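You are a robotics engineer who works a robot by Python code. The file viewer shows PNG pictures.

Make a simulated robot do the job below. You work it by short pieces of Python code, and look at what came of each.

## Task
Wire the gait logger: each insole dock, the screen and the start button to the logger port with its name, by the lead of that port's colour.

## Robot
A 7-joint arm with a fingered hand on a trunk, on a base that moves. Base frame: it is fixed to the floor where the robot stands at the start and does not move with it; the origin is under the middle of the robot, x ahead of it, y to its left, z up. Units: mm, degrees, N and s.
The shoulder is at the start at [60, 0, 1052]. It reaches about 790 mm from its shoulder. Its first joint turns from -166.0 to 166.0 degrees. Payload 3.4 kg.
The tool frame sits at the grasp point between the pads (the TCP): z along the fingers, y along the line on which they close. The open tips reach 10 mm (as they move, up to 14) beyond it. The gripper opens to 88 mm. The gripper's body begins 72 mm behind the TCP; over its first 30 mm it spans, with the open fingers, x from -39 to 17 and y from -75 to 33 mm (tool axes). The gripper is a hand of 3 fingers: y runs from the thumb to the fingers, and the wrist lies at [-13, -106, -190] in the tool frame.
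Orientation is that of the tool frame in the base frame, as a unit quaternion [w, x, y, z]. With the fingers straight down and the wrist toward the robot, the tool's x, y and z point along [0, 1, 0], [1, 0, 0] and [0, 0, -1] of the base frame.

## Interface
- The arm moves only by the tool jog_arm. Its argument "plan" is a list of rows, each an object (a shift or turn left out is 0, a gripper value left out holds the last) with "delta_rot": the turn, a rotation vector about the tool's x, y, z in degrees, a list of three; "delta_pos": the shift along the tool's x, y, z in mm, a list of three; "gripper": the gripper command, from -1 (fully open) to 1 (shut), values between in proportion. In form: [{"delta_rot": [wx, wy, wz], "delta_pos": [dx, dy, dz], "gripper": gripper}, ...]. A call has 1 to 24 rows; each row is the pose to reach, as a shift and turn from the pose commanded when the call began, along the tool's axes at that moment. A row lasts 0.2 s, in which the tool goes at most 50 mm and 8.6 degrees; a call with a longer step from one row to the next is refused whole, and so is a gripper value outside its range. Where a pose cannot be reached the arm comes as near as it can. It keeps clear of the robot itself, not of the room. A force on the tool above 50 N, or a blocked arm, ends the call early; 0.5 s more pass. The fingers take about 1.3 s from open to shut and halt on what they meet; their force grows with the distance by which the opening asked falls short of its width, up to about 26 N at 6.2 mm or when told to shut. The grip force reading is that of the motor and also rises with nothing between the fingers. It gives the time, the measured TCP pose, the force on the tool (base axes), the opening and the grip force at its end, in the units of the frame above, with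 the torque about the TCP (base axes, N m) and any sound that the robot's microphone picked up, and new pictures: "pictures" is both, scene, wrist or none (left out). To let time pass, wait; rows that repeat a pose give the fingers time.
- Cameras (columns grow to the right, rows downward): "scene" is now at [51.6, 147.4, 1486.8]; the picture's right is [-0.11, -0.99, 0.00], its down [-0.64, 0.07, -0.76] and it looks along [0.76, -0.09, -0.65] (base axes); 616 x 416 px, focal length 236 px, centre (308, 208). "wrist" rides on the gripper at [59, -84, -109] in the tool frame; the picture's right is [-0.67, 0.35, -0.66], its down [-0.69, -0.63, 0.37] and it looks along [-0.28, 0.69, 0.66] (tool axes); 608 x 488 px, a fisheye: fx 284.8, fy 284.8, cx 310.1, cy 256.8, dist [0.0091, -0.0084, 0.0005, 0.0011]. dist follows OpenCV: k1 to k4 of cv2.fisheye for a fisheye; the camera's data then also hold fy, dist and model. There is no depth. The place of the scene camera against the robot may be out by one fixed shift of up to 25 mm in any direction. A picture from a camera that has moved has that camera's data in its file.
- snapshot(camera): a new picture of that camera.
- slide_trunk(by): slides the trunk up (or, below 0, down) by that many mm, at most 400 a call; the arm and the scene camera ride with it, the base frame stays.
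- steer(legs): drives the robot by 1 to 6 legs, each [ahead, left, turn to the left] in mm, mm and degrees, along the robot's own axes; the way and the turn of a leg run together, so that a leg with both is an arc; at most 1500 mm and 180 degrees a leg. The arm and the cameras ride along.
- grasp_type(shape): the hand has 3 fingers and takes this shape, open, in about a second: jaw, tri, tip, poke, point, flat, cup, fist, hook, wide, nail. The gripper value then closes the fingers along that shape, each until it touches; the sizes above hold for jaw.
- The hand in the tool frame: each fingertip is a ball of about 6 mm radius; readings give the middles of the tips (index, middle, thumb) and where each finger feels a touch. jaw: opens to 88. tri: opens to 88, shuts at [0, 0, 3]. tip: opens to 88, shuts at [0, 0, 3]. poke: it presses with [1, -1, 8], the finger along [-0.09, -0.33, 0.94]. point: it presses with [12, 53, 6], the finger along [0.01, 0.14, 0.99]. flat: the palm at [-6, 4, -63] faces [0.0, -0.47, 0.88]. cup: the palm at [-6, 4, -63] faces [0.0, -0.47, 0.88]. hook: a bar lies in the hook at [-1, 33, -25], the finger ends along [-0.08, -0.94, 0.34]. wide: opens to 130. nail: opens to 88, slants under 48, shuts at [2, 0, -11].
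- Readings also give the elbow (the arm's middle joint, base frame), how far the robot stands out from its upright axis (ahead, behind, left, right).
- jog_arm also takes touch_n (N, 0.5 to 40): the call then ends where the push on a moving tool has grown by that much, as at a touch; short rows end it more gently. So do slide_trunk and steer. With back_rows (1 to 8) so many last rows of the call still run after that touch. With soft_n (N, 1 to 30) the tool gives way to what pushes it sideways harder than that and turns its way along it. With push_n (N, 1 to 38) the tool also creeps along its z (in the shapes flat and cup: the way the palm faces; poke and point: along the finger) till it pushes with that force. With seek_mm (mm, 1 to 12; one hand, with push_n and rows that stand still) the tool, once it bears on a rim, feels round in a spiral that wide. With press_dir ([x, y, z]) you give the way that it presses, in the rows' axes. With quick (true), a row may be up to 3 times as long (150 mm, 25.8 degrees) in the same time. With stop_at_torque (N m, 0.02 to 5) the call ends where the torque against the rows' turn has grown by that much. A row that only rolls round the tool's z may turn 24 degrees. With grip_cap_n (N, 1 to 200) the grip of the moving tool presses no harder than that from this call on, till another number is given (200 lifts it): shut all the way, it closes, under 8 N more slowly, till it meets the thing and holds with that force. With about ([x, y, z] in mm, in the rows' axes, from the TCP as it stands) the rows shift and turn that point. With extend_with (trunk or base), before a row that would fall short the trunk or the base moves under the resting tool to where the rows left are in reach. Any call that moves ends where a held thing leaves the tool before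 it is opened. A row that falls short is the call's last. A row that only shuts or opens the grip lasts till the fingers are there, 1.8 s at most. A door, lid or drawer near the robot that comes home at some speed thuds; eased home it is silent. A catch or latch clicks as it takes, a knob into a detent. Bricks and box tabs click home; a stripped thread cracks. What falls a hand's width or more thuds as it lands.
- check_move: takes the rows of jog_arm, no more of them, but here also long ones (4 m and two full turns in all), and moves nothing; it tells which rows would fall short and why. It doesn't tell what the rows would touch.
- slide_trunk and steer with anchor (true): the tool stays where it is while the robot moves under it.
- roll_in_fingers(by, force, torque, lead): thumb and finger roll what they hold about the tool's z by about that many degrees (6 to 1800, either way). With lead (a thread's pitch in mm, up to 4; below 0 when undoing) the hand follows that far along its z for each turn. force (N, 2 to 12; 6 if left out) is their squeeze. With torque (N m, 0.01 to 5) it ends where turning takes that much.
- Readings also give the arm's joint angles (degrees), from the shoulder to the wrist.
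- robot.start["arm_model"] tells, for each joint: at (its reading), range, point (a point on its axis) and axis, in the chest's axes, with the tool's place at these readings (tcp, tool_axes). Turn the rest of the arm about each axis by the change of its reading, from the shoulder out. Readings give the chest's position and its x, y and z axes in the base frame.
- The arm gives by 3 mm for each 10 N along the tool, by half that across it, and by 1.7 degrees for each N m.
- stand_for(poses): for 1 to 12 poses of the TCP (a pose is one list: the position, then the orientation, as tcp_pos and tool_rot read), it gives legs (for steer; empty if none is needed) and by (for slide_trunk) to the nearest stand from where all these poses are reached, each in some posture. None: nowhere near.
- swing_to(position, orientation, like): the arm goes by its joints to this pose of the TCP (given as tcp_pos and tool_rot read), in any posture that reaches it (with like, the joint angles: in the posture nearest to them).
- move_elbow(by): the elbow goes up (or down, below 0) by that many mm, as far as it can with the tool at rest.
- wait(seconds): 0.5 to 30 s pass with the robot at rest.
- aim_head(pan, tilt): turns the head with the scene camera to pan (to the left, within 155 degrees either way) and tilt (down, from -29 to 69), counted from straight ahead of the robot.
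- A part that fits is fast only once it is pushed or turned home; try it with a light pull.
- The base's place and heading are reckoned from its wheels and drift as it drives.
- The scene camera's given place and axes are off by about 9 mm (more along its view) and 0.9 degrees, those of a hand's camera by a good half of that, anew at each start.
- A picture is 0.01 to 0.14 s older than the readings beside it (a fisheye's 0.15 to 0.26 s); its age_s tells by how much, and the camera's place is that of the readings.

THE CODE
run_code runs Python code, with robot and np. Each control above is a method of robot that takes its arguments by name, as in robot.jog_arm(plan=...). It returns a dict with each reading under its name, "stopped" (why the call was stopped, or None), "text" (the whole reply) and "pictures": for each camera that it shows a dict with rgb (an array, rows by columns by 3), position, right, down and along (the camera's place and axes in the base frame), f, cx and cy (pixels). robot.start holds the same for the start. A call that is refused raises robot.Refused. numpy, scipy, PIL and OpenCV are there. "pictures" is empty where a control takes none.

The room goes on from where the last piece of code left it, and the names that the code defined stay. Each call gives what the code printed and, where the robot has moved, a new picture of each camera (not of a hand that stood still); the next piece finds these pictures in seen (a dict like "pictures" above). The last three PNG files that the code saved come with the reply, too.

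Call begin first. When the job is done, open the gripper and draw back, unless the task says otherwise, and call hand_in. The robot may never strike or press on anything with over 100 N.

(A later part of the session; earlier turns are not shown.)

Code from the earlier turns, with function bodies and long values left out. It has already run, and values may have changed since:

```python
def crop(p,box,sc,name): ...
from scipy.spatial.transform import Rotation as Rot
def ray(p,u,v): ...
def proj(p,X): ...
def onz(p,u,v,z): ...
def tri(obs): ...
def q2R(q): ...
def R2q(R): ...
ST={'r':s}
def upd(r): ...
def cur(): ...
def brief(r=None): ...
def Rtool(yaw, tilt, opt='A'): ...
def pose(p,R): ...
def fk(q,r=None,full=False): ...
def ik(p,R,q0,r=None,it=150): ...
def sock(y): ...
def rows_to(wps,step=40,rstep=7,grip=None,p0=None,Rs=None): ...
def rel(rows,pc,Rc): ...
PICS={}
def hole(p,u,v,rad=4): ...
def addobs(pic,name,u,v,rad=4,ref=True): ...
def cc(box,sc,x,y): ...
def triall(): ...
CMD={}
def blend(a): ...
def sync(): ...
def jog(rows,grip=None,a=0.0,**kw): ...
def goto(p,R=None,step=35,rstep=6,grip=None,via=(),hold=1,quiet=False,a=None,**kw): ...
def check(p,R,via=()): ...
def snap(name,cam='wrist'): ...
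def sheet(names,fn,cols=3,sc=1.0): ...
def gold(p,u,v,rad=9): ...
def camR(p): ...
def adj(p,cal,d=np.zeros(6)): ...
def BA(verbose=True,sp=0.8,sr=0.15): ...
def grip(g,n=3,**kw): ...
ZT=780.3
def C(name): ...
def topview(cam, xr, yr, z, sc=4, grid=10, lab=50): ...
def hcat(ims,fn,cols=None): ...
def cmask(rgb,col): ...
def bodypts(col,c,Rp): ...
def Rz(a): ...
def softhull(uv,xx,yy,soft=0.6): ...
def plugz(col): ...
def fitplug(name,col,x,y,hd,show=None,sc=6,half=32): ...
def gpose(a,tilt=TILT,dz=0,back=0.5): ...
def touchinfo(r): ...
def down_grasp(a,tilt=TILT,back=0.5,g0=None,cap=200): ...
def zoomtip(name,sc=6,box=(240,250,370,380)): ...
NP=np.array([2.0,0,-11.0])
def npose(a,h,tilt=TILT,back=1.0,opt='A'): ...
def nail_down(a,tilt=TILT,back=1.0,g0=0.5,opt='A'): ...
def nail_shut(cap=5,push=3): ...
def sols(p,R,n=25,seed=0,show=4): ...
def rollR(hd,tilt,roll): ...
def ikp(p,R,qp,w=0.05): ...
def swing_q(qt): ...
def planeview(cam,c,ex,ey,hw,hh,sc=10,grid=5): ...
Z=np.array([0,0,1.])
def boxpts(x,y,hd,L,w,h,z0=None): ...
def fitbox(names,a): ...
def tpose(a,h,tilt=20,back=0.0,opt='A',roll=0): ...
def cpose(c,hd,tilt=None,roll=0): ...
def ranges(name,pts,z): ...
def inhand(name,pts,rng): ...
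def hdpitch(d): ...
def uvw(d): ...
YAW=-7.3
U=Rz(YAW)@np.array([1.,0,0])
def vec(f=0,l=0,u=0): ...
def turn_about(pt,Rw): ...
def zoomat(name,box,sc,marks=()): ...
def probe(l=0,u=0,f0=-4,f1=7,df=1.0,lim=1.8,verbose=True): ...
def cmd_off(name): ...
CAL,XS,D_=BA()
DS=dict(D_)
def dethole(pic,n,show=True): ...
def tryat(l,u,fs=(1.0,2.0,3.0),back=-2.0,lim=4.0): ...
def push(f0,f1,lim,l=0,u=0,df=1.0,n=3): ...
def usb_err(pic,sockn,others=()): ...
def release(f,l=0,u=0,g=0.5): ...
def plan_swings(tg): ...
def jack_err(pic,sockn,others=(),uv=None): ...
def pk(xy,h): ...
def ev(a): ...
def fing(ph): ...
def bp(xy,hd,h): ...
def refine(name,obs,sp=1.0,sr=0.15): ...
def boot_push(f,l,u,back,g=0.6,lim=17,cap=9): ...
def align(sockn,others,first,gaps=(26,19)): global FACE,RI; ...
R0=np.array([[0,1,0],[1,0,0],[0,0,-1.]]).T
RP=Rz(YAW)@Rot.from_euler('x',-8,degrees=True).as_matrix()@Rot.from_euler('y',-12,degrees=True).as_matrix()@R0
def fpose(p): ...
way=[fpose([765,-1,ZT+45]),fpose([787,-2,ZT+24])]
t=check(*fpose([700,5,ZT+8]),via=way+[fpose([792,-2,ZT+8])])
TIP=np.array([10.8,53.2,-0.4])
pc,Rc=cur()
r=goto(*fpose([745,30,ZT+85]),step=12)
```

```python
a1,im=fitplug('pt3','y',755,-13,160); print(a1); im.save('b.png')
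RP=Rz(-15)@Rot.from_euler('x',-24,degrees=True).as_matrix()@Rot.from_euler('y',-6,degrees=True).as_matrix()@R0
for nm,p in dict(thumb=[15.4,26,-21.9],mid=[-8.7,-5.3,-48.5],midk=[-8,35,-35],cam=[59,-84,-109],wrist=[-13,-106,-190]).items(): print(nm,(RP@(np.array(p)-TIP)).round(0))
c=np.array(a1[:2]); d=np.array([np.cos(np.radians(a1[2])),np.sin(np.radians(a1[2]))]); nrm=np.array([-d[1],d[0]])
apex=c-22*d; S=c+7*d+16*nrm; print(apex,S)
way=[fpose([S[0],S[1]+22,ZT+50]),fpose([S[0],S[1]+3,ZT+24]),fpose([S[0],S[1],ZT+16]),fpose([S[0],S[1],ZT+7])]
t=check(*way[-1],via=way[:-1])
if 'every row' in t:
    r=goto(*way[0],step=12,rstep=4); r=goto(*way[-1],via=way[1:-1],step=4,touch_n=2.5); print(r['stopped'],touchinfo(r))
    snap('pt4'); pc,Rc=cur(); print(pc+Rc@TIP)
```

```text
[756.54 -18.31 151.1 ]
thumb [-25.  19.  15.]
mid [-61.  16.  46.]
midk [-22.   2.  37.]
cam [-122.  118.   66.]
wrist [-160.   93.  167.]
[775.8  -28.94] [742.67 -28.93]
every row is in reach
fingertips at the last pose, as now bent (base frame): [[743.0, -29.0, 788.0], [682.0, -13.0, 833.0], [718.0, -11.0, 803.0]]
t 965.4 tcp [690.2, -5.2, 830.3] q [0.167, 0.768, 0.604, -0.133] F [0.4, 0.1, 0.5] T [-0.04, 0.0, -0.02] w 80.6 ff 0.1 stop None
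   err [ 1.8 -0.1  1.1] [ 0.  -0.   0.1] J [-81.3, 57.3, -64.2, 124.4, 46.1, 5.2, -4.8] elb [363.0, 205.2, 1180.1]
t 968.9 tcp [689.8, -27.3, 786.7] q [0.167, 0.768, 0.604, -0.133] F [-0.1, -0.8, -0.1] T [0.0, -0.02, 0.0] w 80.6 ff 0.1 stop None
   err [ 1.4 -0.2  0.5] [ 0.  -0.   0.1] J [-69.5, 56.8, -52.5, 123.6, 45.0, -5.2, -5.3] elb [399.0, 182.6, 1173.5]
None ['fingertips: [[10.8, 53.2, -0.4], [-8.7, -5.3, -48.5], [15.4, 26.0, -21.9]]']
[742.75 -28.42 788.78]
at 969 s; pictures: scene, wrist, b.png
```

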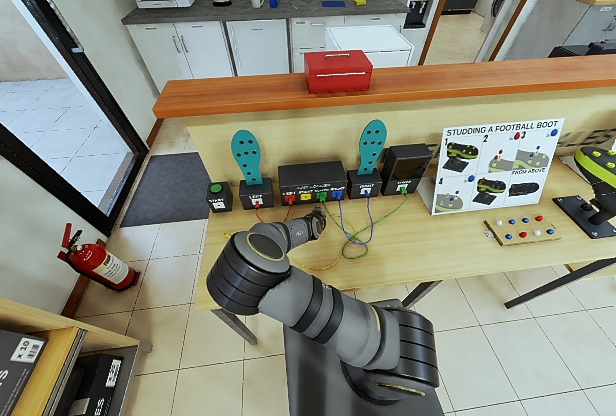

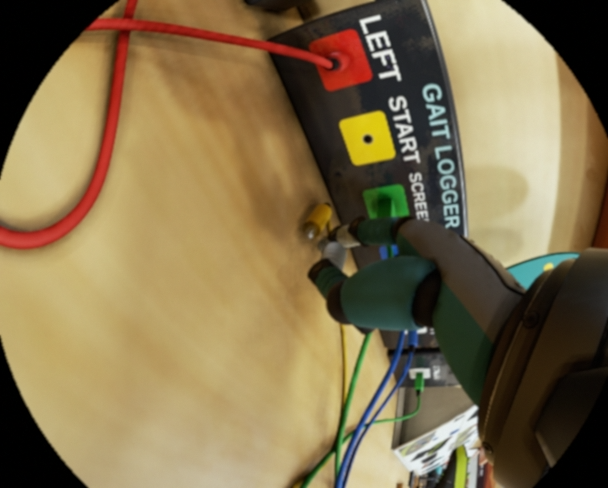

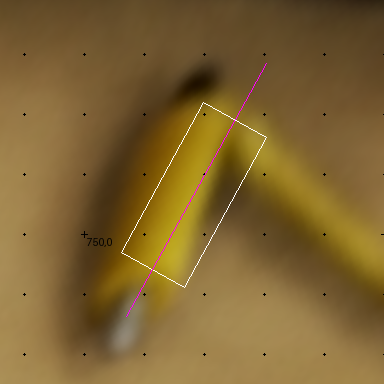

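```python
apex=np.array([776,-20.])
way=[fpose([*(apex+29*np.array([np.cos(np.radians(t)),np.sin(np.radians(t))])),ZT+6.8]) for t in np.arange(190,109,-10)]
r=goto(*way[-1],via=way[:-1],step=3,touch_n=3); print(r['stopped'],touchinfo(r))
pc,Rc=cur(); tp=pc+Rc@TIP
r=goto(*fpose([tp[0]-4,tp[1],ZT+20]),step=4,quiet=True)
r=goto(*fpose([tp[0]-4,tp[1]+20,ZT+75]),step=10); snap('pt5'); DS['pt5']=0.6*cmd_off('pt5')
topview(C('pt5'),(660,820),(-120,80),ZT+6,sc=4).save('a.png')
```

```text
t 973.6 tcp [713.3, 9.4, 786.0] q [0.166, 0.768, 0.604, -0.134] F [0.5, 0.4, -0.4] T [0.01, 0.02, -0.02] w 80.6 ff 0.2 stop None
   err [ 1.5  0.3 -0. ] [0.1 0.1 0.1] J [-76.7, 66.6, -58.6, 115.6, 49.2, 5.9, -0.7] elb [380.8, 211.2, 1135.7]
None ['fingertips: [[10.8, 53.2, -0.4], [-8.7, -5.3, -48.5], [15.4, 26.0, -21.9]]']
t 976.6 tcp [709.5, 29.3, 854.4] q [0.167, 0.768, 0.604, -0.134] F [-0.2, 0.2, 0.1] T [-0.01, 0.01, 0.03] w 80.6 ff 0.2 stop None
   err [ 0.2 -0.2  0.2] [-0.   0.1  0.1] J [-87.5, 64.8, -72.1, 117.6, 48.6, 17.8, -2.0] elb [341.9, 226.2, 1154.3]
at 977 s; pictures: scene, wrist, a.png
```

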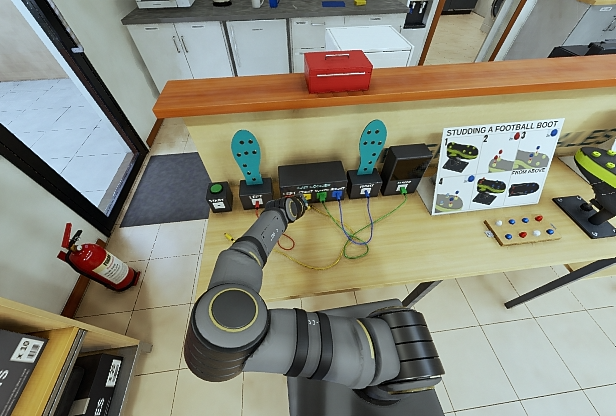

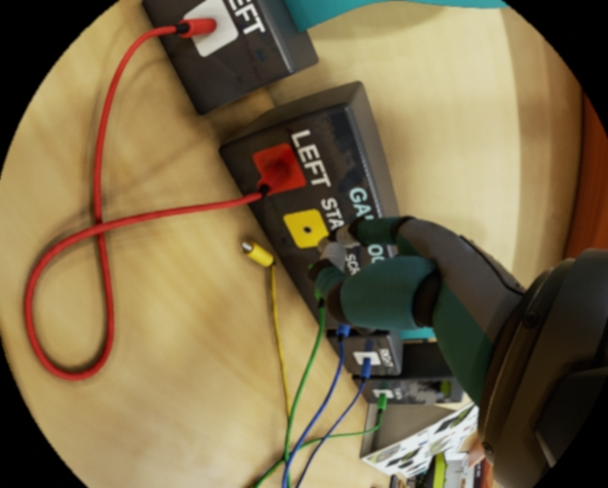

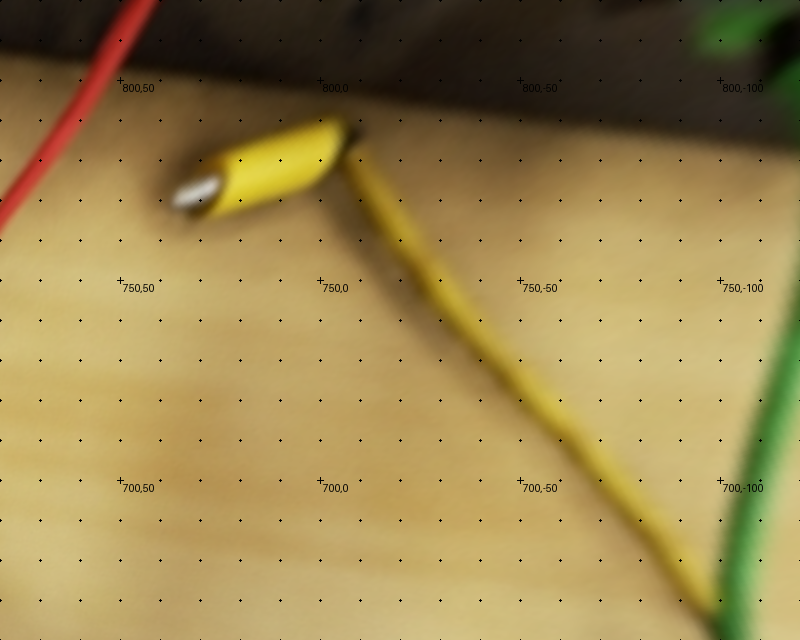

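```python
piv=np.array([660,-110.]); S=np.array([768,-26.5]); Rr=np.linalg.norm(S-piv); t0=np.degrees(np.arctan2(*(S-piv)[::-1]))
r=goto(*fpose([S[0]-2,S[1]+14,ZT+38]),step=10,quiet=True)
r=goto(*fpose([S[0],S[1],ZT+6.3]),via=[fpose([S[0],S[1]+2,ZT+20]),fpose([S[0],S[1],ZT+14])],step=4,touch_n=2.5); print(r['stopped'],touchinfo(r))
pc,Rc=cur(); print(pc+Rc@TIP)
way=[fpose([*(piv+Rr*np.array([np.cos(np.radians(t)),np.sin(np.radians(t))])),ZT+5.8]) for t in np.linspace(t0+3,t0+22,6)]
r=goto(*way[-1],via=way[:-1],step=3,touch_n=3); print(r['stopped'],touchinfo(r))
snap('pt6'); pc,Rc=cur(); print(pc+Rc@TIP)
topview(C('pt6'),(660,820),(-100,100),ZT+6,sc=4).save('a.png')
```

```text
t 981.5 tcp [713.8, -25.5, 785.9] q [0.167, 0.768, 0.604, -0.134] F [0.0, -0.7, -0.3] T [0.0, 0.01, -0.04] w 80.6 ff 0.0 stop None
   err [ 0.  -0.8  0.4] [-0.   0.1  0.1] J [-67.8, 60.4, -53.4, 117.5, 49.4, -1.5, -8.9] elb [407.9, 185.0, 1161.0]
None ['fingertips: [[10.8, 53.2, -0.4], [-8.7, -5.3, -48.5], [15.4, 26.0, -21.9]]']
[768.05 -27.24 786.9 ]
t 986.7 tcp [674.4, 10.2, 785.8] q [0.167, 0.768, 0.604, -0.134] F [-0.3, 0.7, 0.8] T [0.03, -0.05, 0.0] w 80.6 ff 0.1 stop None
   err [-0.2  0.5  0.8] [-0.   0.1  0.1] J [-81.9, 63.0, -57.6, 124.2, 53.5, 1.8, -3.9] elb [361.3, 217.9, 1153.3]
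None ['fingertips: [[10.8, 53.2, -0.4], [-8.7, -5.3, -48.5], [15.4, 26.0, -21.9]]']
[728.65   8.36 787.  ]
at 987 s; pictures: scene, wrist, a.png
```

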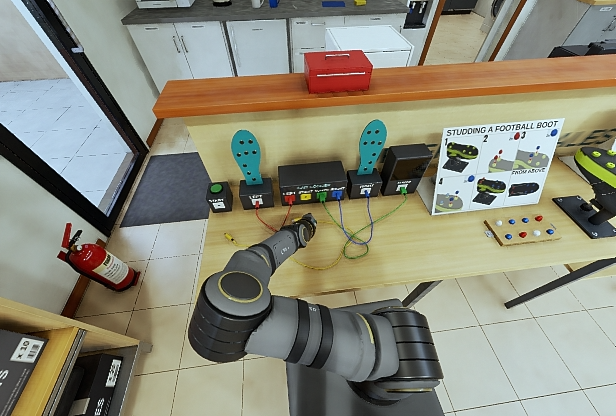

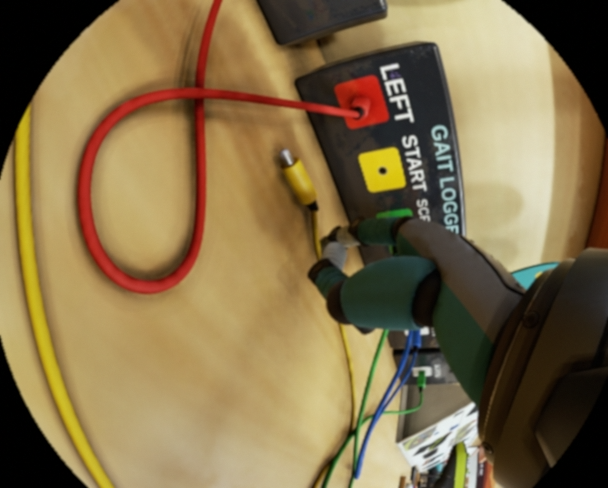

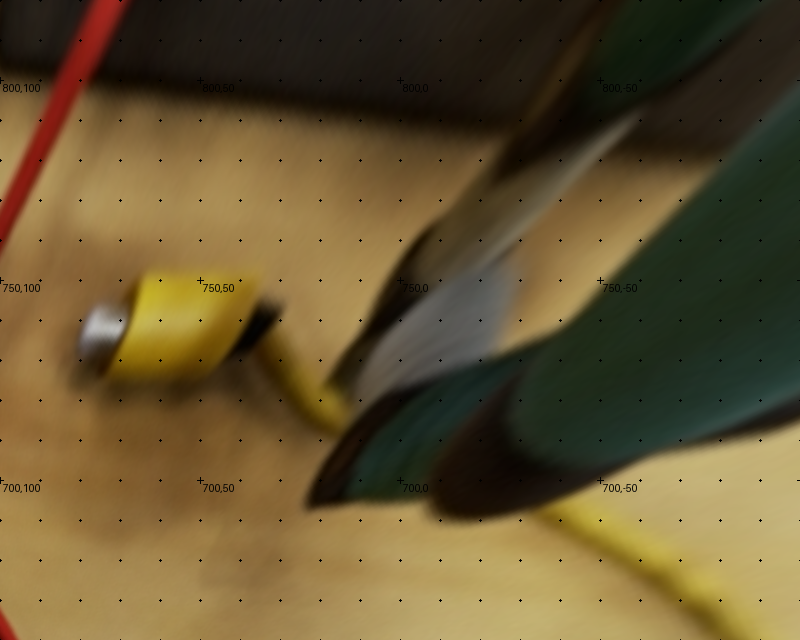

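```python
r=goto(*fpose([700,16,ZT+5.8]),step=3,touch_n=3,quiet=True); print(r['stopped'])
r=goto(*fpose([676,16,ZT+5.8]),step=3,touch_n=3,quiet=True); print(r['stopped']); snap('pt7')
r=goto(*fpose([682,13,ZT+7]),step=2,quiet=True)
r=goto(*fpose([686,12,ZT+25]),step=4,quiet=True)
r=goto(*fpose([700,10,ZT+85]),step=10); snap('pt8'); DS['pt8']=0.6*cmd_off('pt8')
topview(C('pt8'),(620,820),(-100,140),ZT+6,sc=4).save('a.png')
```

```text
None
None
t 997.3 tcp [647.3, 12.4, 866.5] q [0.166, 0.768, 0.604, -0.134] F [0.1, 0.2, 0.8] T [-0.03, -0.04, -0.04] w 80.6 ff 0.1 stop None
   err [1.5 0.6 2.3] [0.1 0.1 0.1] J [-99.2, 57.1, -76.6, 133.6, 47.8, 12.4, -4.2] elb [296.6, 214.9, 1187.5]
at 998 s; pictures: scene, wrist, a.png
```

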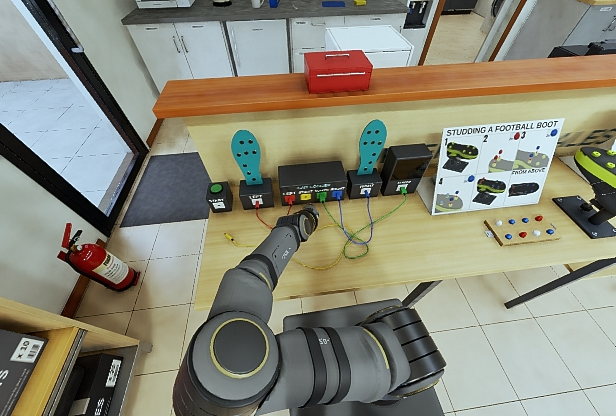

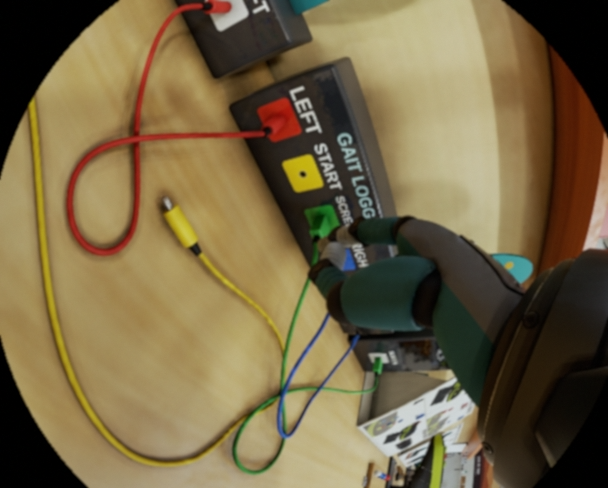

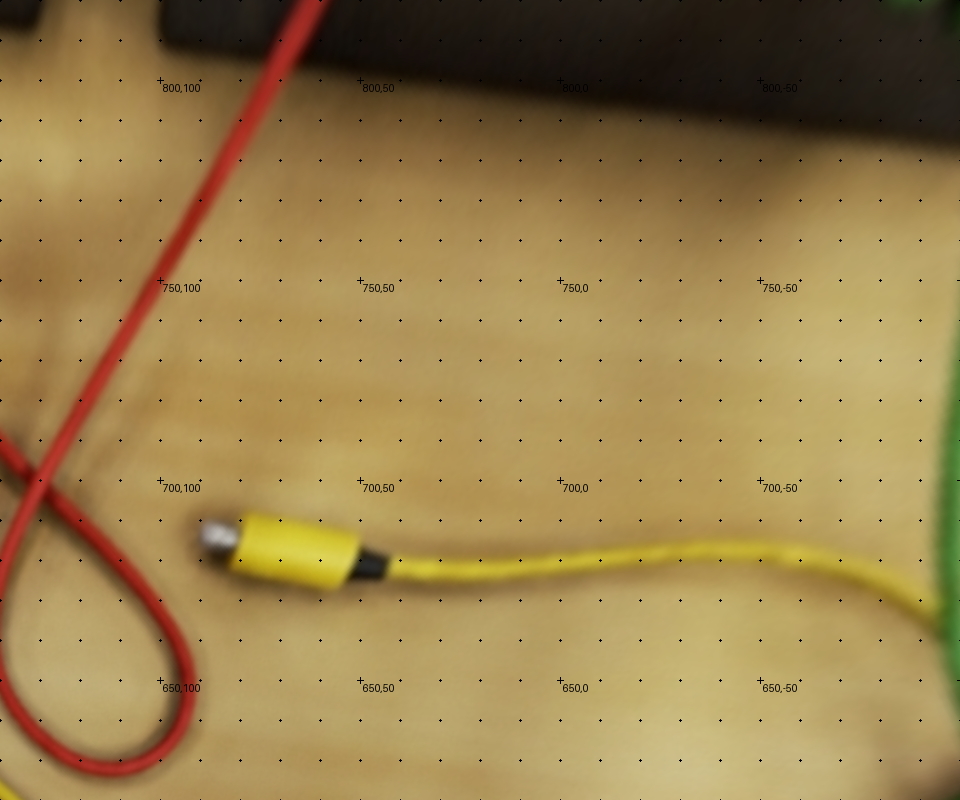

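```python
a1,im=fitplug('pt8','y',682,66,79); print(a1)
pp,RR=npose(a1,110,20,back=40)
t=check(pp,RR)
r=goto(pp,RR,step=20,rstep=5)
r=upd(robot.grasp_type(shape='nail')); sync(); r=grip(0.5,5); print(touchinfo(r),r['gripper_width'])
pp,RR=npose(a1,48,20,back=30)
r=goto(pp,RR,step=15); snap('y1h'); DS['y1h']=0.6*cmd_off('y1h')
a1,im=fitplug('y1h','y',*a1); print(a1); im.save('a.png')
way=[npose(a1,6,20,back=2.5),npose(a1,30,20,back=2.5),cpose([700,40,ZT+44],40),cpose(XS['lStart']-75*U,YAW),cpose(XS['lStart']-10*U,YAW)]
check(*way[-1],via=way[:-1])
q=np.array(ST['r']['joint angles'])
for p_,R_ in way:
    q,e=ikp(p_,R_,q); print(q.round(0),round(e,1))
```

```text
[681.84  66.71  77.41]
every row is in reach
fingertips at the last pose, as now bent (base frame): [[728.0, 27.0, 883.0], [663.0, 7.0, 922.0], [700.0, 30.0, 905.0]]
t 1004.7 tcp [672.7, 29.5, 880.5] q [-0.107, 0.769, 0.616, 0.136] F [-0.2, 0.2, 0.8] T [0.03, 0.0, 0.0] w 80.6 ff 0.1 stop None
   err [-0.8 -0.   1.2] [-0.1 -0.1 -0. ] J [28.2, 13.3, 32.0, 136.3, -29.2, -8.8, 44.3] elb [352.6, -44.4, 1294.8]
['fingertips: [[2.0, 17.1, -11.3], [-6.2, -2.9, -40.7], [0.8, -17.9, -11.9]]'] 23.1
t 1010.0 tcp [678.2, 37.6, 817.4] q [-0.107, 0.769, 0.616, 0.136] F [0.3, -0.6, -0.2] T [-0.01, -0.02, -0.01] w 23.1 ff 0.0 stop None
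   err [ 2.5 -1.7  0.1] [-0.1 -0.1 -0. ] J [10.0, 26.5, 14.8, 133.8, -13.1, -20.2, 28.3] elb [416.5, -39.7, 1267.0]
[733.28  60.37  79.21]
every row is in reach
fingertips at the last pose, as now bent (base frame): [[790.0, -4.0, 824.0], [774.0, 18.0, 849.0], [793.0, 31.0, 825.0]]
[  3.  41.  12. 118. -10. -19.  26.] 0.0
[  4.  37.  13. 119. -11. -16.  26.] 0.0
[ -8.  30.  13. 127.  68. -33.  -6.] 0.3
[ -8.  46.  22. 100. 111. -64. -10.] 0.1
[ -8.  55.  21.  81. 112. -67. -21.] 0.0
at 1010 s; pictures: scene, wrist, a.png
```

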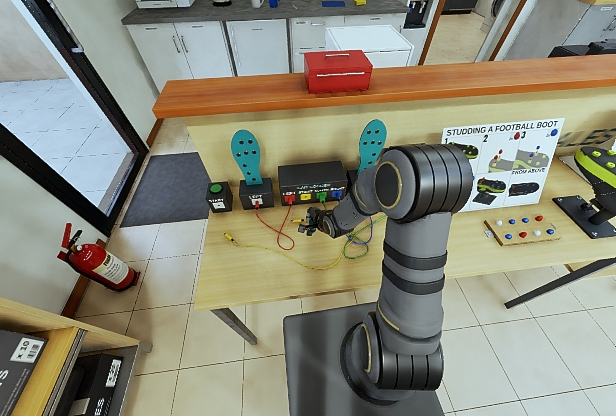

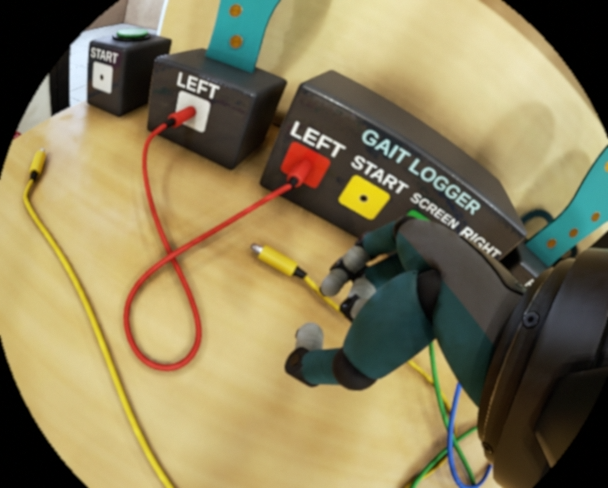

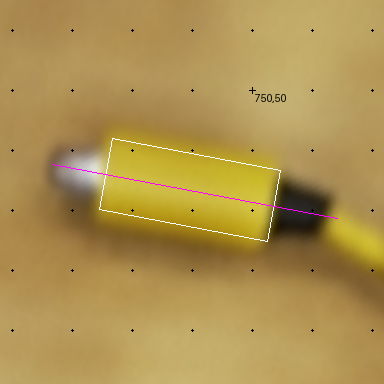

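```python
import time
def qsnap(name):
    rr=robot.snapshot(camera='wrist'); p=rr['pictures']['wrist']; p['tcp'],p['R']=cur(); p['cp'],p['cR']=CMD['p'].copy(),CMD['R'].copy(); PICS[name]=p; DS[name]=0.6*cmd_off(name); return rr
t0=time.time(); rr=qsnap('q1'); t1=time.time()
b1,im=fitplug('q1','y',*a1); t2=time.time()
rr2=qsnap('q2'); b2,im2=fitplug('q2','y',*b1)
print(b1,b2,rr.get('time_s'),rr2.get('time_s'),t1-t0,t2-t1); hcat([im,im2],'a.png')
```

```text
[733.27  60.34  79.45] [733.25  60.37  79.57] None None 1.075028657913208 0.258394718170166
at 1010 s; pictures: a.png
```

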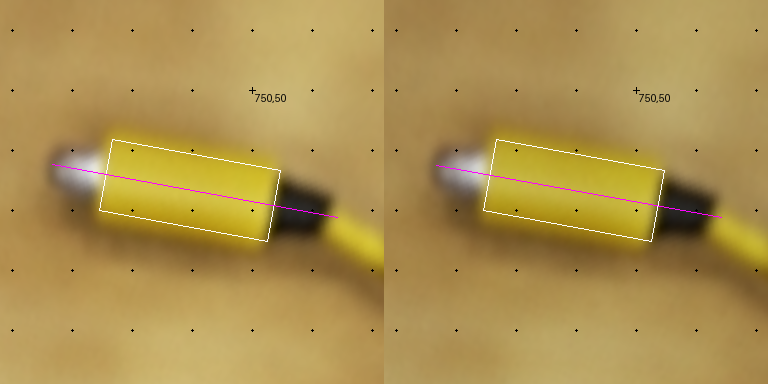

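```python
upd(robot.wait(seconds=1.5)); snap('q3'); DS['q3']=0.6*cmd_off('q3'); b3,im=fitplug('q3','y',*b2); print(b3); 
topview(C('q3'),(660,840),(-60,160),ZT+6,sc=4).save('a.png')
```

```text
[733.19  60.31  79.23]
at 1012 s; pictures: scene, wrist, a.png
```

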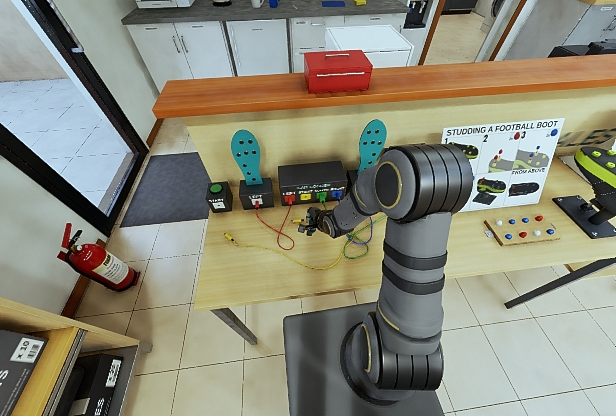

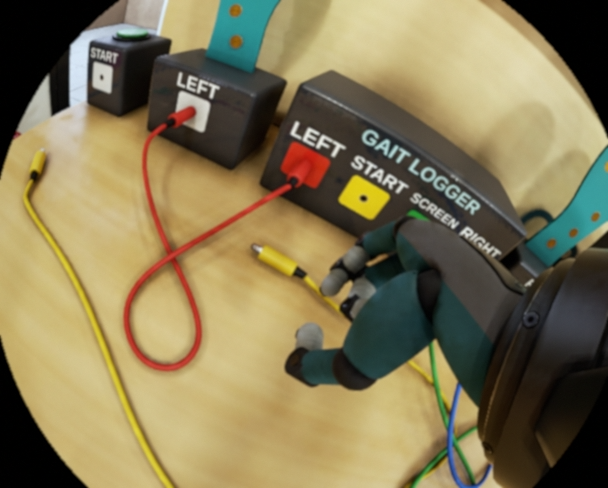

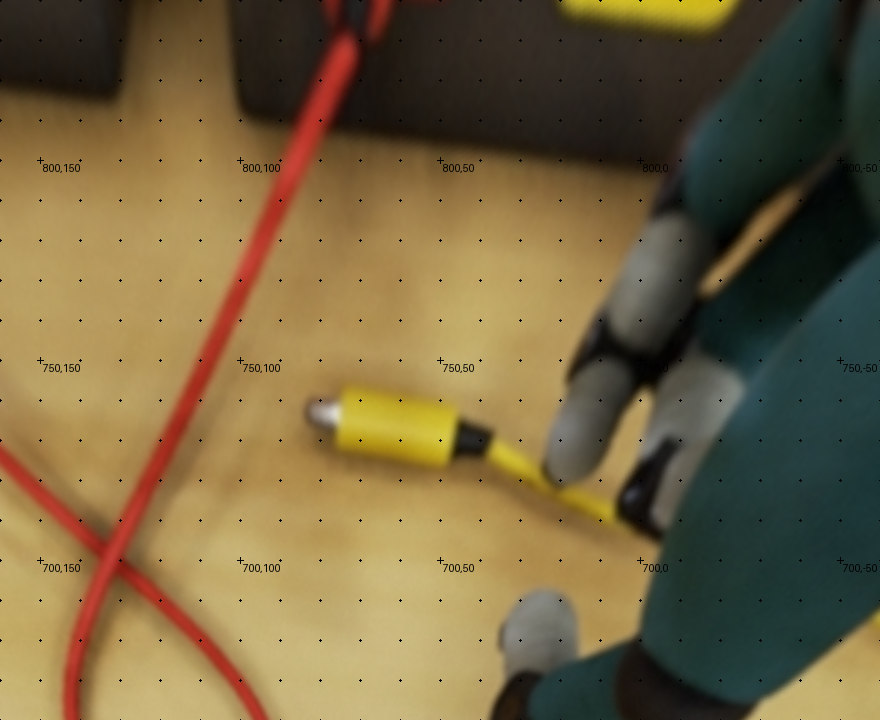

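```python
a1=b3
r=nail_down(a1,20,back=3,g0=0.5); snap('y1d'); DS['y1d']=0.6*cmd_off('y1d')
hcat([zoomat('y1d',(230,210,400,380),4)],'a.png')
```

```text
down to h 5.5 F [-0.6, -0.11, 1.63] ['fingertips: [[2.0, 17.1, -11.3], [-6.2, -2.9, -40.7], [2.1, -18.0, -12.2]]', 'touch: [-, -, [-2.8, -18.0, -5.5]]'] [733.3, 59.2, 774.2] 23.2
at 1021 s; pictures: scene, wrist, a.png
```

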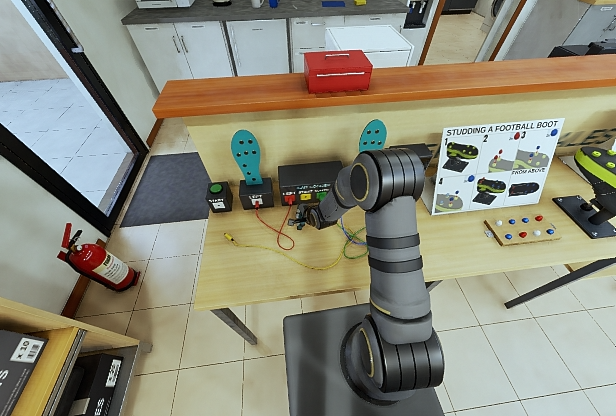

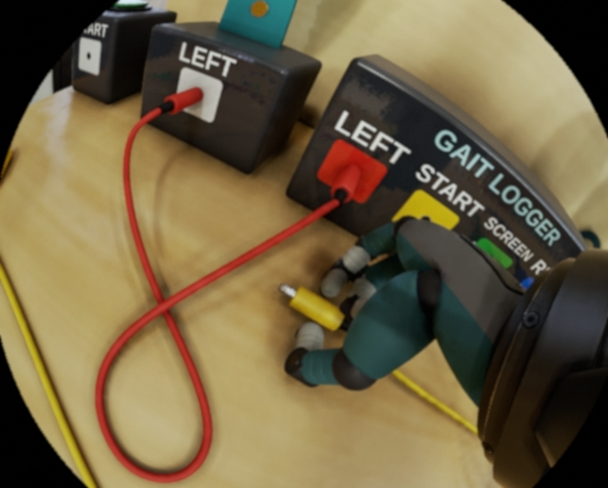

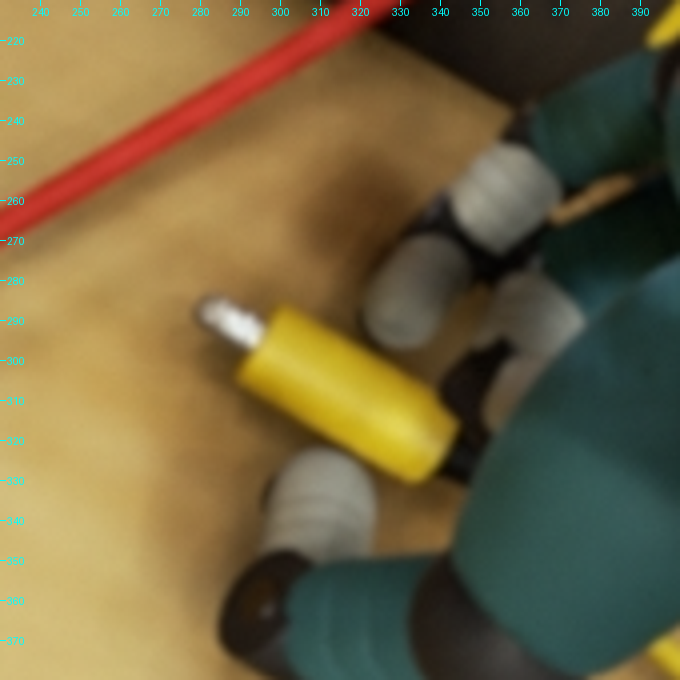

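```python
p_,R_=turn_about(CMD['p']+CMD['R']@NP,Rot.from_rotvec(np.radians(1.5)*(Rz(a1[2])@[1,0,0])).as_matrix())
r=jog([(p_+Rz(a1[2])@[-1,0,-0.5],R_)]*3); print(touchinfo(r),r['mean force'])
r=nail_shut(cap=6,push=4); r=nail_shut(cap=10,push=4); snap('y1shut')
hcat([zoomat(n,(255,265,355,350),6) for n in ('y2shut','y1shut')],'a.png')
```

```text
['fingertips: [[2.0, 17.1, -11.3], [-6.2, -2.9, -40.7], [2.1, -17.6, -10.3]]', 'touch: [[-2.3, 12.6, -5.7], -, [-1.2, -13.4, -5.2]]'] [-0.62, 0.63, 3.18]
t 1023.0 tcp [733.8, 59.2, 775.5] q [-0.12, 0.759, 0.627, 0.126] F [-0.4, -0.8, 4.8] T [-0.03, -0.04, 0.02] w 7.6 ff 6.3 stop None
['fingertips: [[2.9, 8.4, -11.0], [-7.1, -3.1, -46.5], [1.9, -11.3, -11.5]]', 'touch: [[0.9, 6.8, -9.3], -, [2.2, -9.5, -10.6]]']
t 1024.6 tcp [734.0, 59.2, 775.5] q [-0.119, 0.759, 0.627, 0.126] F [1.0, -0.8, 3.8] T [0.01, -0.03, 0.0] w 6.6 ff 9.5 stop None
['fingertips: [[2.9, 8.4, -11.0], [-6.9, -1.8, -49.5], [1.9, -11.3, -11.5]]', 'touch: [[1.0, 5.6, -9.8], -, [2.1, -7.3, -11.2]]']
at 1025 s; pictures: scene, wrist, a.png
```

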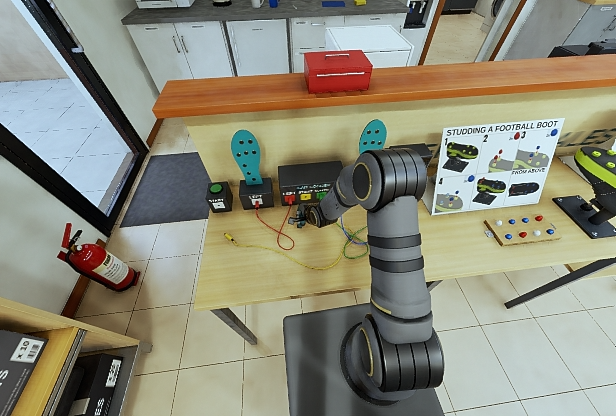

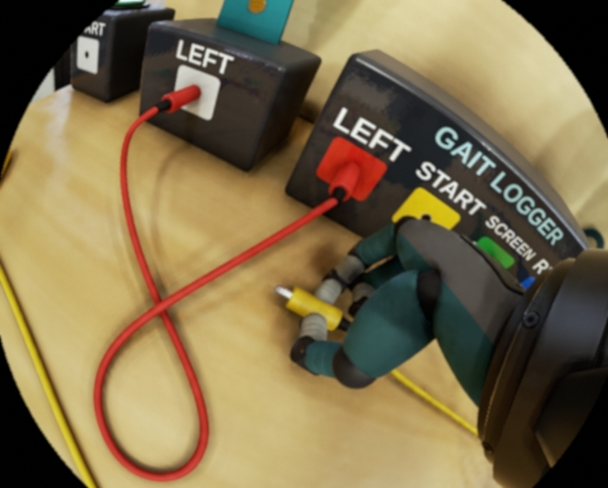

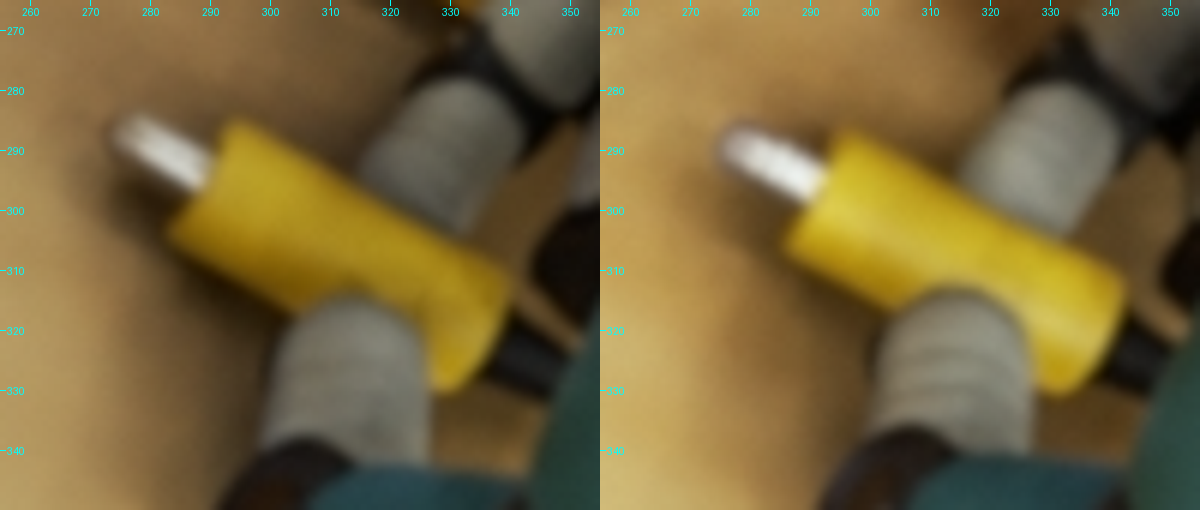

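```python
r=goto(CMD['p']+[-3,0,16],CMD['R'],step=6,quiet=True); print(touchinfo(r),r['finger_force']); snap('y1up')
way=[cpose([700,50,ZT+32],70),cpose([700,35,ZT+42],35),cpose(XS['lStart']-75*U,YAW)]
t=check(*way[-1],via=way[:-1])
if 'every row' in t:
    r=goto(*way[-1],via=way[:-1],step=10,rstep=4); print(touchinfo(r))
    r=goto(*cpose(XS['lStart']-60*U+Z,YAW),step=6); snap('y1a')
    hcat([zoomat(n,(255,265,355,350),6) for n in ('y1shut','y1up','y1a')],'a.png')
```

```text
['fingertips: [[3.2, 8.1, -10.0], [-6.4, -2.0, -48.8], [2.4, -11.8, -10.8]]', 'touch: [[3.4, 3.9, -9.7], -, [3.4, -7.8, -11.2]]'] 5.0
every row is in reach
fingertips at the last pose, as now bent (base frame): [[727.0, 12.0, 822.0], [706.0, 25.0, 855.0], [729.0, 32.0, 823.0]]
t 1032.3 tcp [727.8, 19.4, 812.4] q [0.01, 0.983, -0.064, 0.172] F [-0.1, -0.7, -0.3] T [0.0, 0.01, 0.0] w 6.1 ff 4.3 stop None
   err [-1.4 -1.  -2. ] [ 0.2  0.1 -0.1] J [-33.5, 44.0, -9.3, 99.3, 133.0, -51.0, -20.3] elb [456.6, 81.8, 1212.6]
['fingertips: [[3.2, 8.1, -10.0], [-6.4, -2.0, -48.8], [2.4, -11.8, -10.8]]', 'touch: [[3.2, 4.1, -10.2], -, [3.2, -7.9, -11.5]]']
t 1033.3 tcp [743.1, 18.7, 812.4] q [0.01, 0.983, -0.064, 0.172] F [0.8, -0.6, -0.2] T [0.02, 0.0, -0.02] w 6.1 ff 4.4 stop None
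   err [-1.   0.2 -3. ] [ 0.2  0.1 -0.1] J [-33.3, 46.2, -10.5, 95.4, 134.9, -51.3, -23.1] elb [463.8, 81.2, 1206.9]
at 1034 s; pictures: scene, wrist, a.png
```

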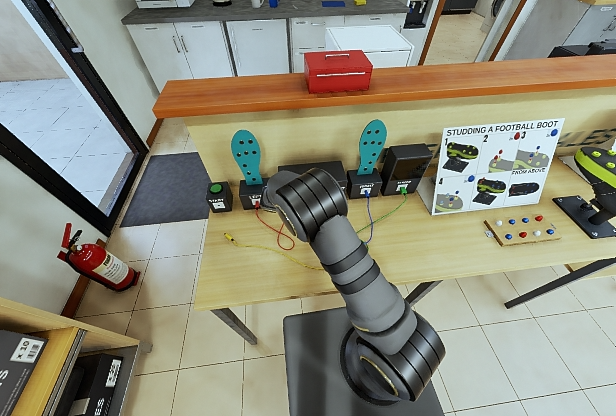

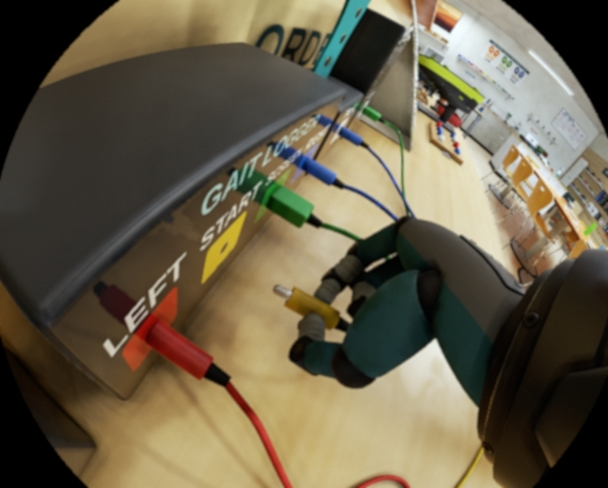

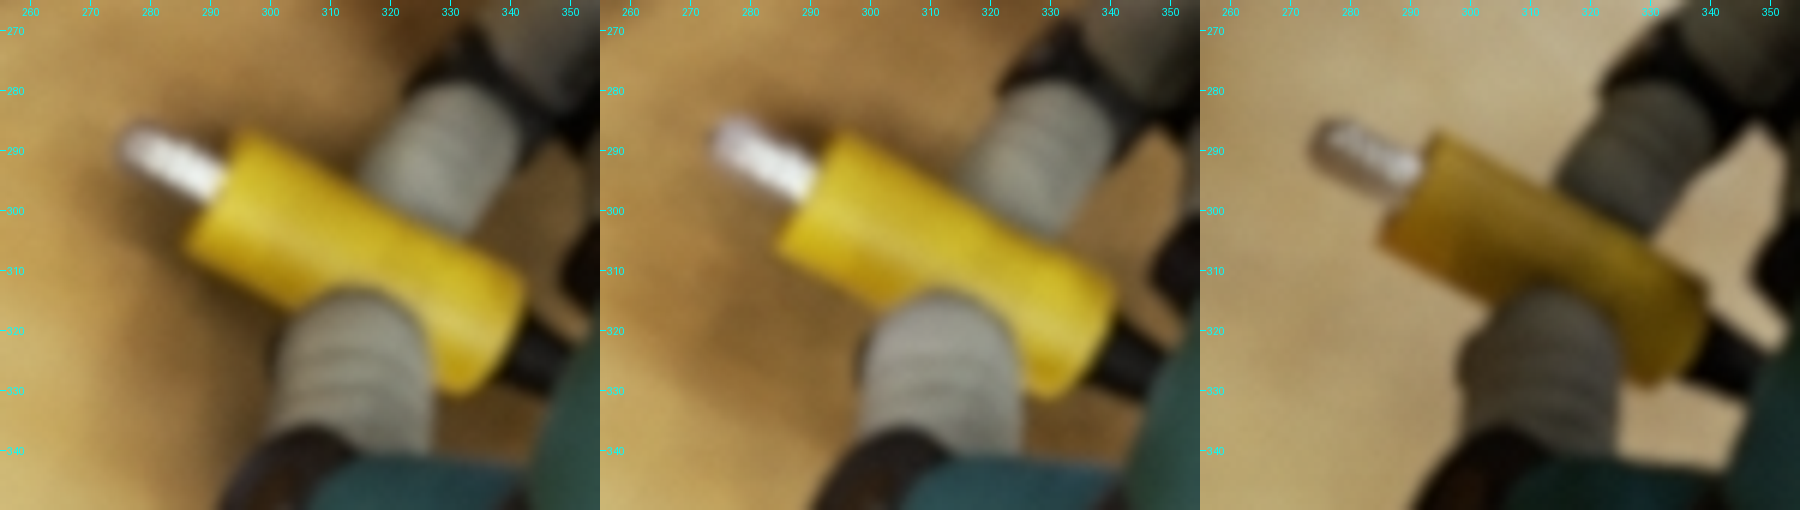

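```python
ptsA=[(275.5,288.3),(290.8,296.4),(337.5,321)]; ptsB=[(274.3,287.6),(289.8,296),(335.3,320.5)]
hcat([zoomat('y1shut',(265,275,350,340),10,ptsA),zoomat('y1a',(265,275,350,340),10,ptsB)],'a.png')
DS['y1shut']=np.zeros(6)
RG=ranges('y1shut',ptsA,ZT+6); print(RG)
P=inhand('y1a',ptsB,RG); print(np.linalg.norm(P[0]-P[1]),np.linalg.norm(P[1]-P[2]),hdpitch(P[0]-P[2]),uvw(P[0]-XS['lStart']))
cam=C('y1a'); print([(cam['R'].T@(p-cam['tcp'])).round(1) for p in P])
uv,im=dethole('y1a','lStart'); im.resize((576,576)).save('b.png'); print(uv,proj(cam,XS['lStart']))
```

```text
[149.08714828468385, 149.69874289802456, 154.91683034931654]
9.22739703884784 27.961496942990948 (np.float64(-3.6498315805491788), np.float64(0.4537325328403742)) [-32.93   2.89  -2.44]
[array([28.2, -3. , -1. ]), array([19.5, -2.3, -4.1]), array([ -6.8,  -0.5, -13.4])]
[224.16 247.96] [225.56 248.24]
at 1034 s; pictures: a.png, b.png
```

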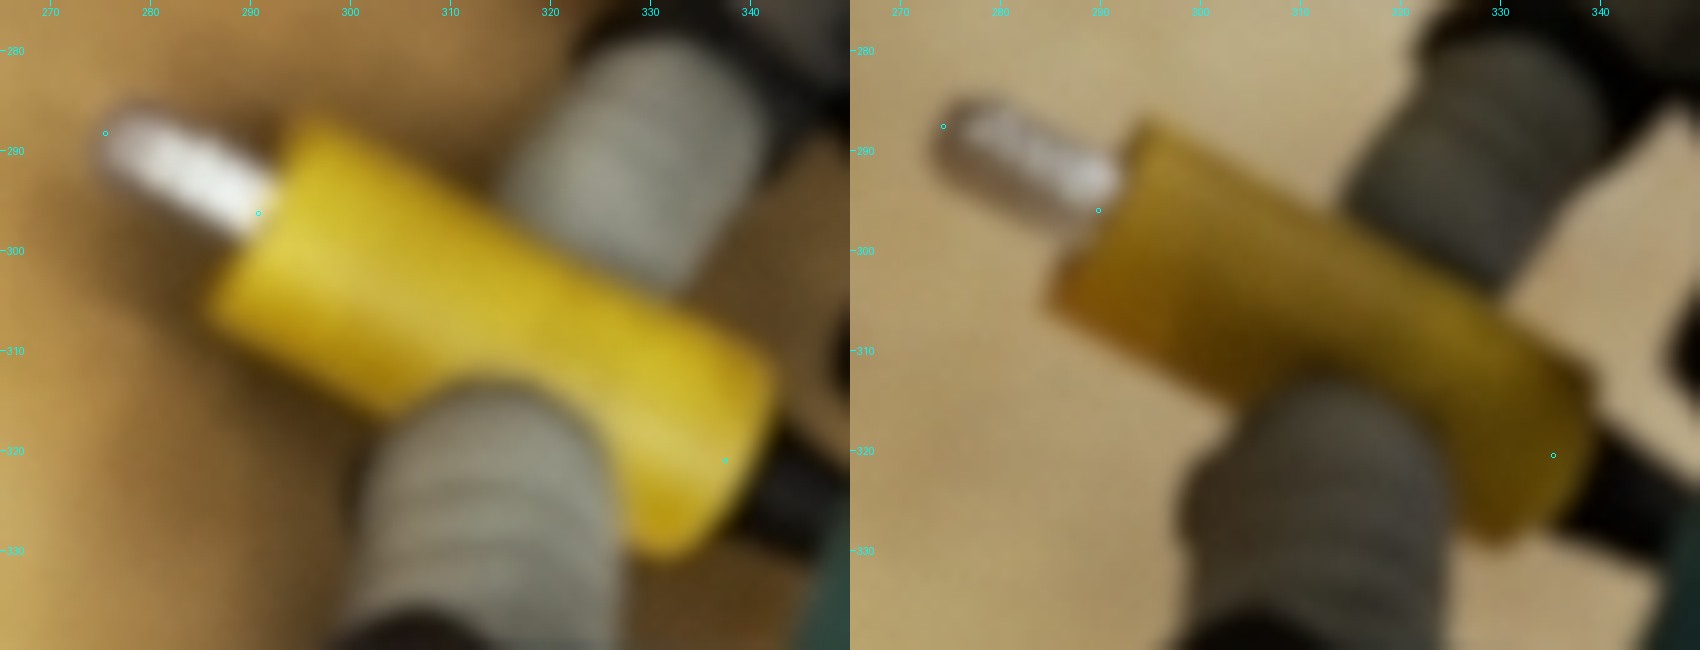

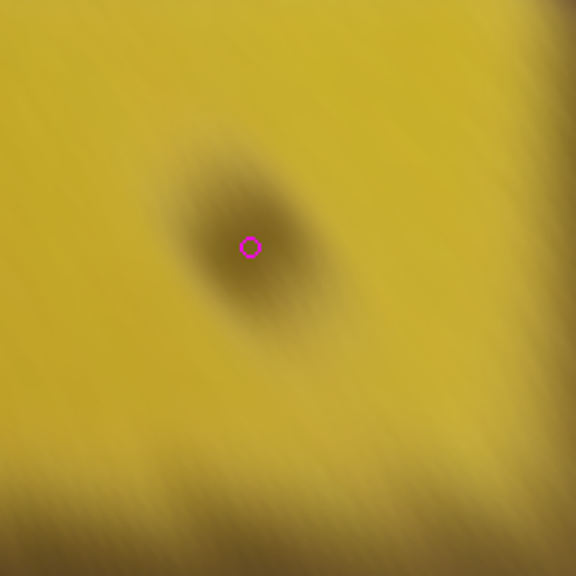

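```python
ptsB=[(274.3,287.9),(289.6,296),(335.3,320.7)]
align('lStart',(),'y1a',gaps=(26,19))
hcat([zoomat('al',(215,215,365,365),5,ptsB)],'a.png')
uv,im=dethole('al','lStart'); im.resize((384,384)).save('b.png')
```

```text
refine [-0.52 -0.16  0.03 -0.01  0.04 -0.03] [0.2 0. ]
err [-33.62   2.73  -2.47] hd,pitch [-3.6  0.4]
refine [ 0.07  0.2  -0.14  0.02 -0.    0.  ] [-0.   0.1]
err [-24.96  -1.56  -0.63] hd,pitch [-7.1 -0. ]
refine [-0.4   0.5  -0.37  0.06  0.03 -0.02] [0.  0.2]
err [-18.85   0.4    1.02] hd,pitch [-7.1 -0.1]
spread [array([ 0.7, -0.8,  0. ]), array([-0.4,  0.8,  0.7]), array([ 0. , -0.4, -0.7])]
at 1038 s; pictures: scene, wrist, a.png, b.png
```

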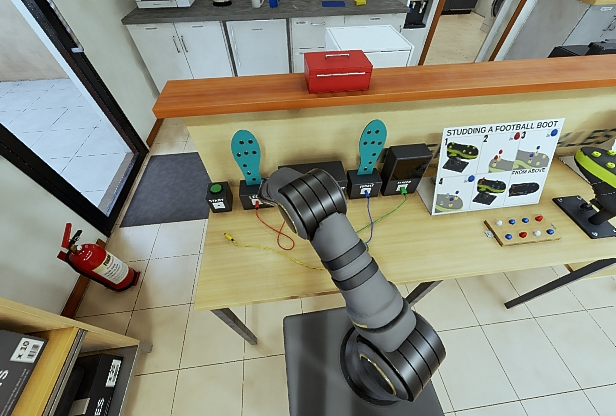

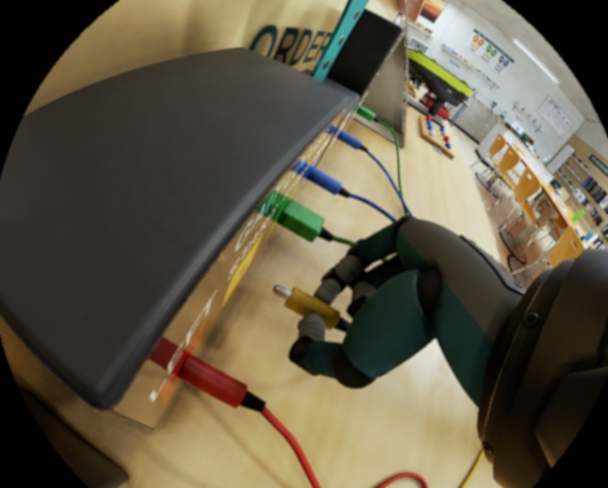

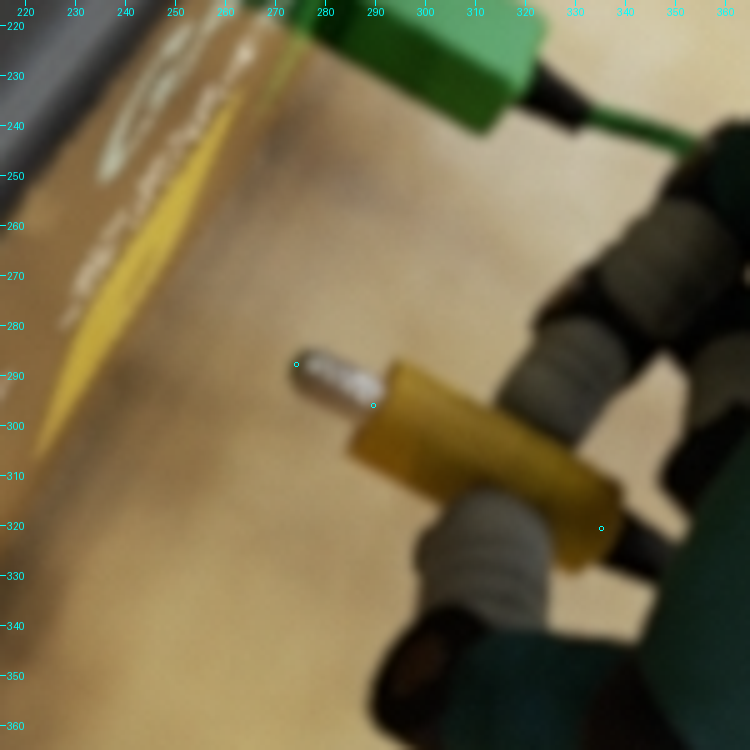

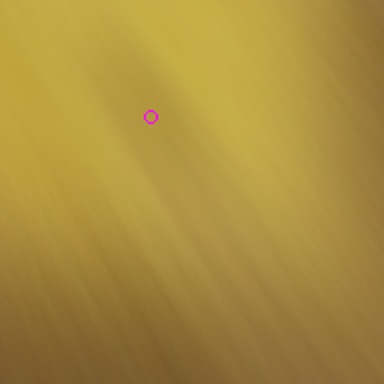

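```python
log=probe(f0=-4,f1=8,lim=3.0); snap('pr'); print(touchinfo(ST['r']))
hcat([zoomat('pr',(235,245,365,355),6,ptsB)],'a.png')
```

```text
-3.0 [-0.4 -0.4  0.1] [-1.9 -2.  -3.1] [3.2, 8.1, -10.0] [2.4, -11.8, -10.8]
-2.0 [-0.2  0.1 -0. ] [-2.  -0.6 -3.5] [3.2, 8.1, -10.0] [2.4, -11.8, -10.8]
-1.0 [-0.1 -0.1  0.4] [-0.8 -0.1 -3. ] [3.2, 8.1, -10.0] [2.4, -11.8, -10.8]
0.0 [-0.2 -0.5 -0.2] [-0.7 -0.2 -3. ] [3.2, 8.1, -10.0] [2.4, -11.8, -10.8]
1.0 [-0.2 -0.2 -0. ] [-0.1 -0.1 -3.9] [3.6, 7.4, -10.1] [2.4, -11.8, -10.8]
2.0 [-1.1 -0.1  0.2] [ 1.4 -0.9 -3.8] [3.6, 7.4, -10.1] [2.4, -11.8, -10.8]
3.0 [-1.4 -0.5  0.5] [ 1.5 -1.6 -2.5] [3.6, 7.4, -10.1] [1.5, -11.7, -11.4]
4.0 [-3.1 -0.6 -0.1] [ 2.3 -1.1 -2. ] [3.1, 6.8, -11.1] [2.5, -11.9, -12.4]
['fingertips: [[3.1, 6.8, -11.1], [-7.1, -2.1, -49.5], [1.6, -10.8, -11.9]]', 'touch: [[2.9, 3.8, -11.0], -, [2.3, -7.9, -11.3]]']
at 1046 s; pictures: scene, wrist, a.png
```

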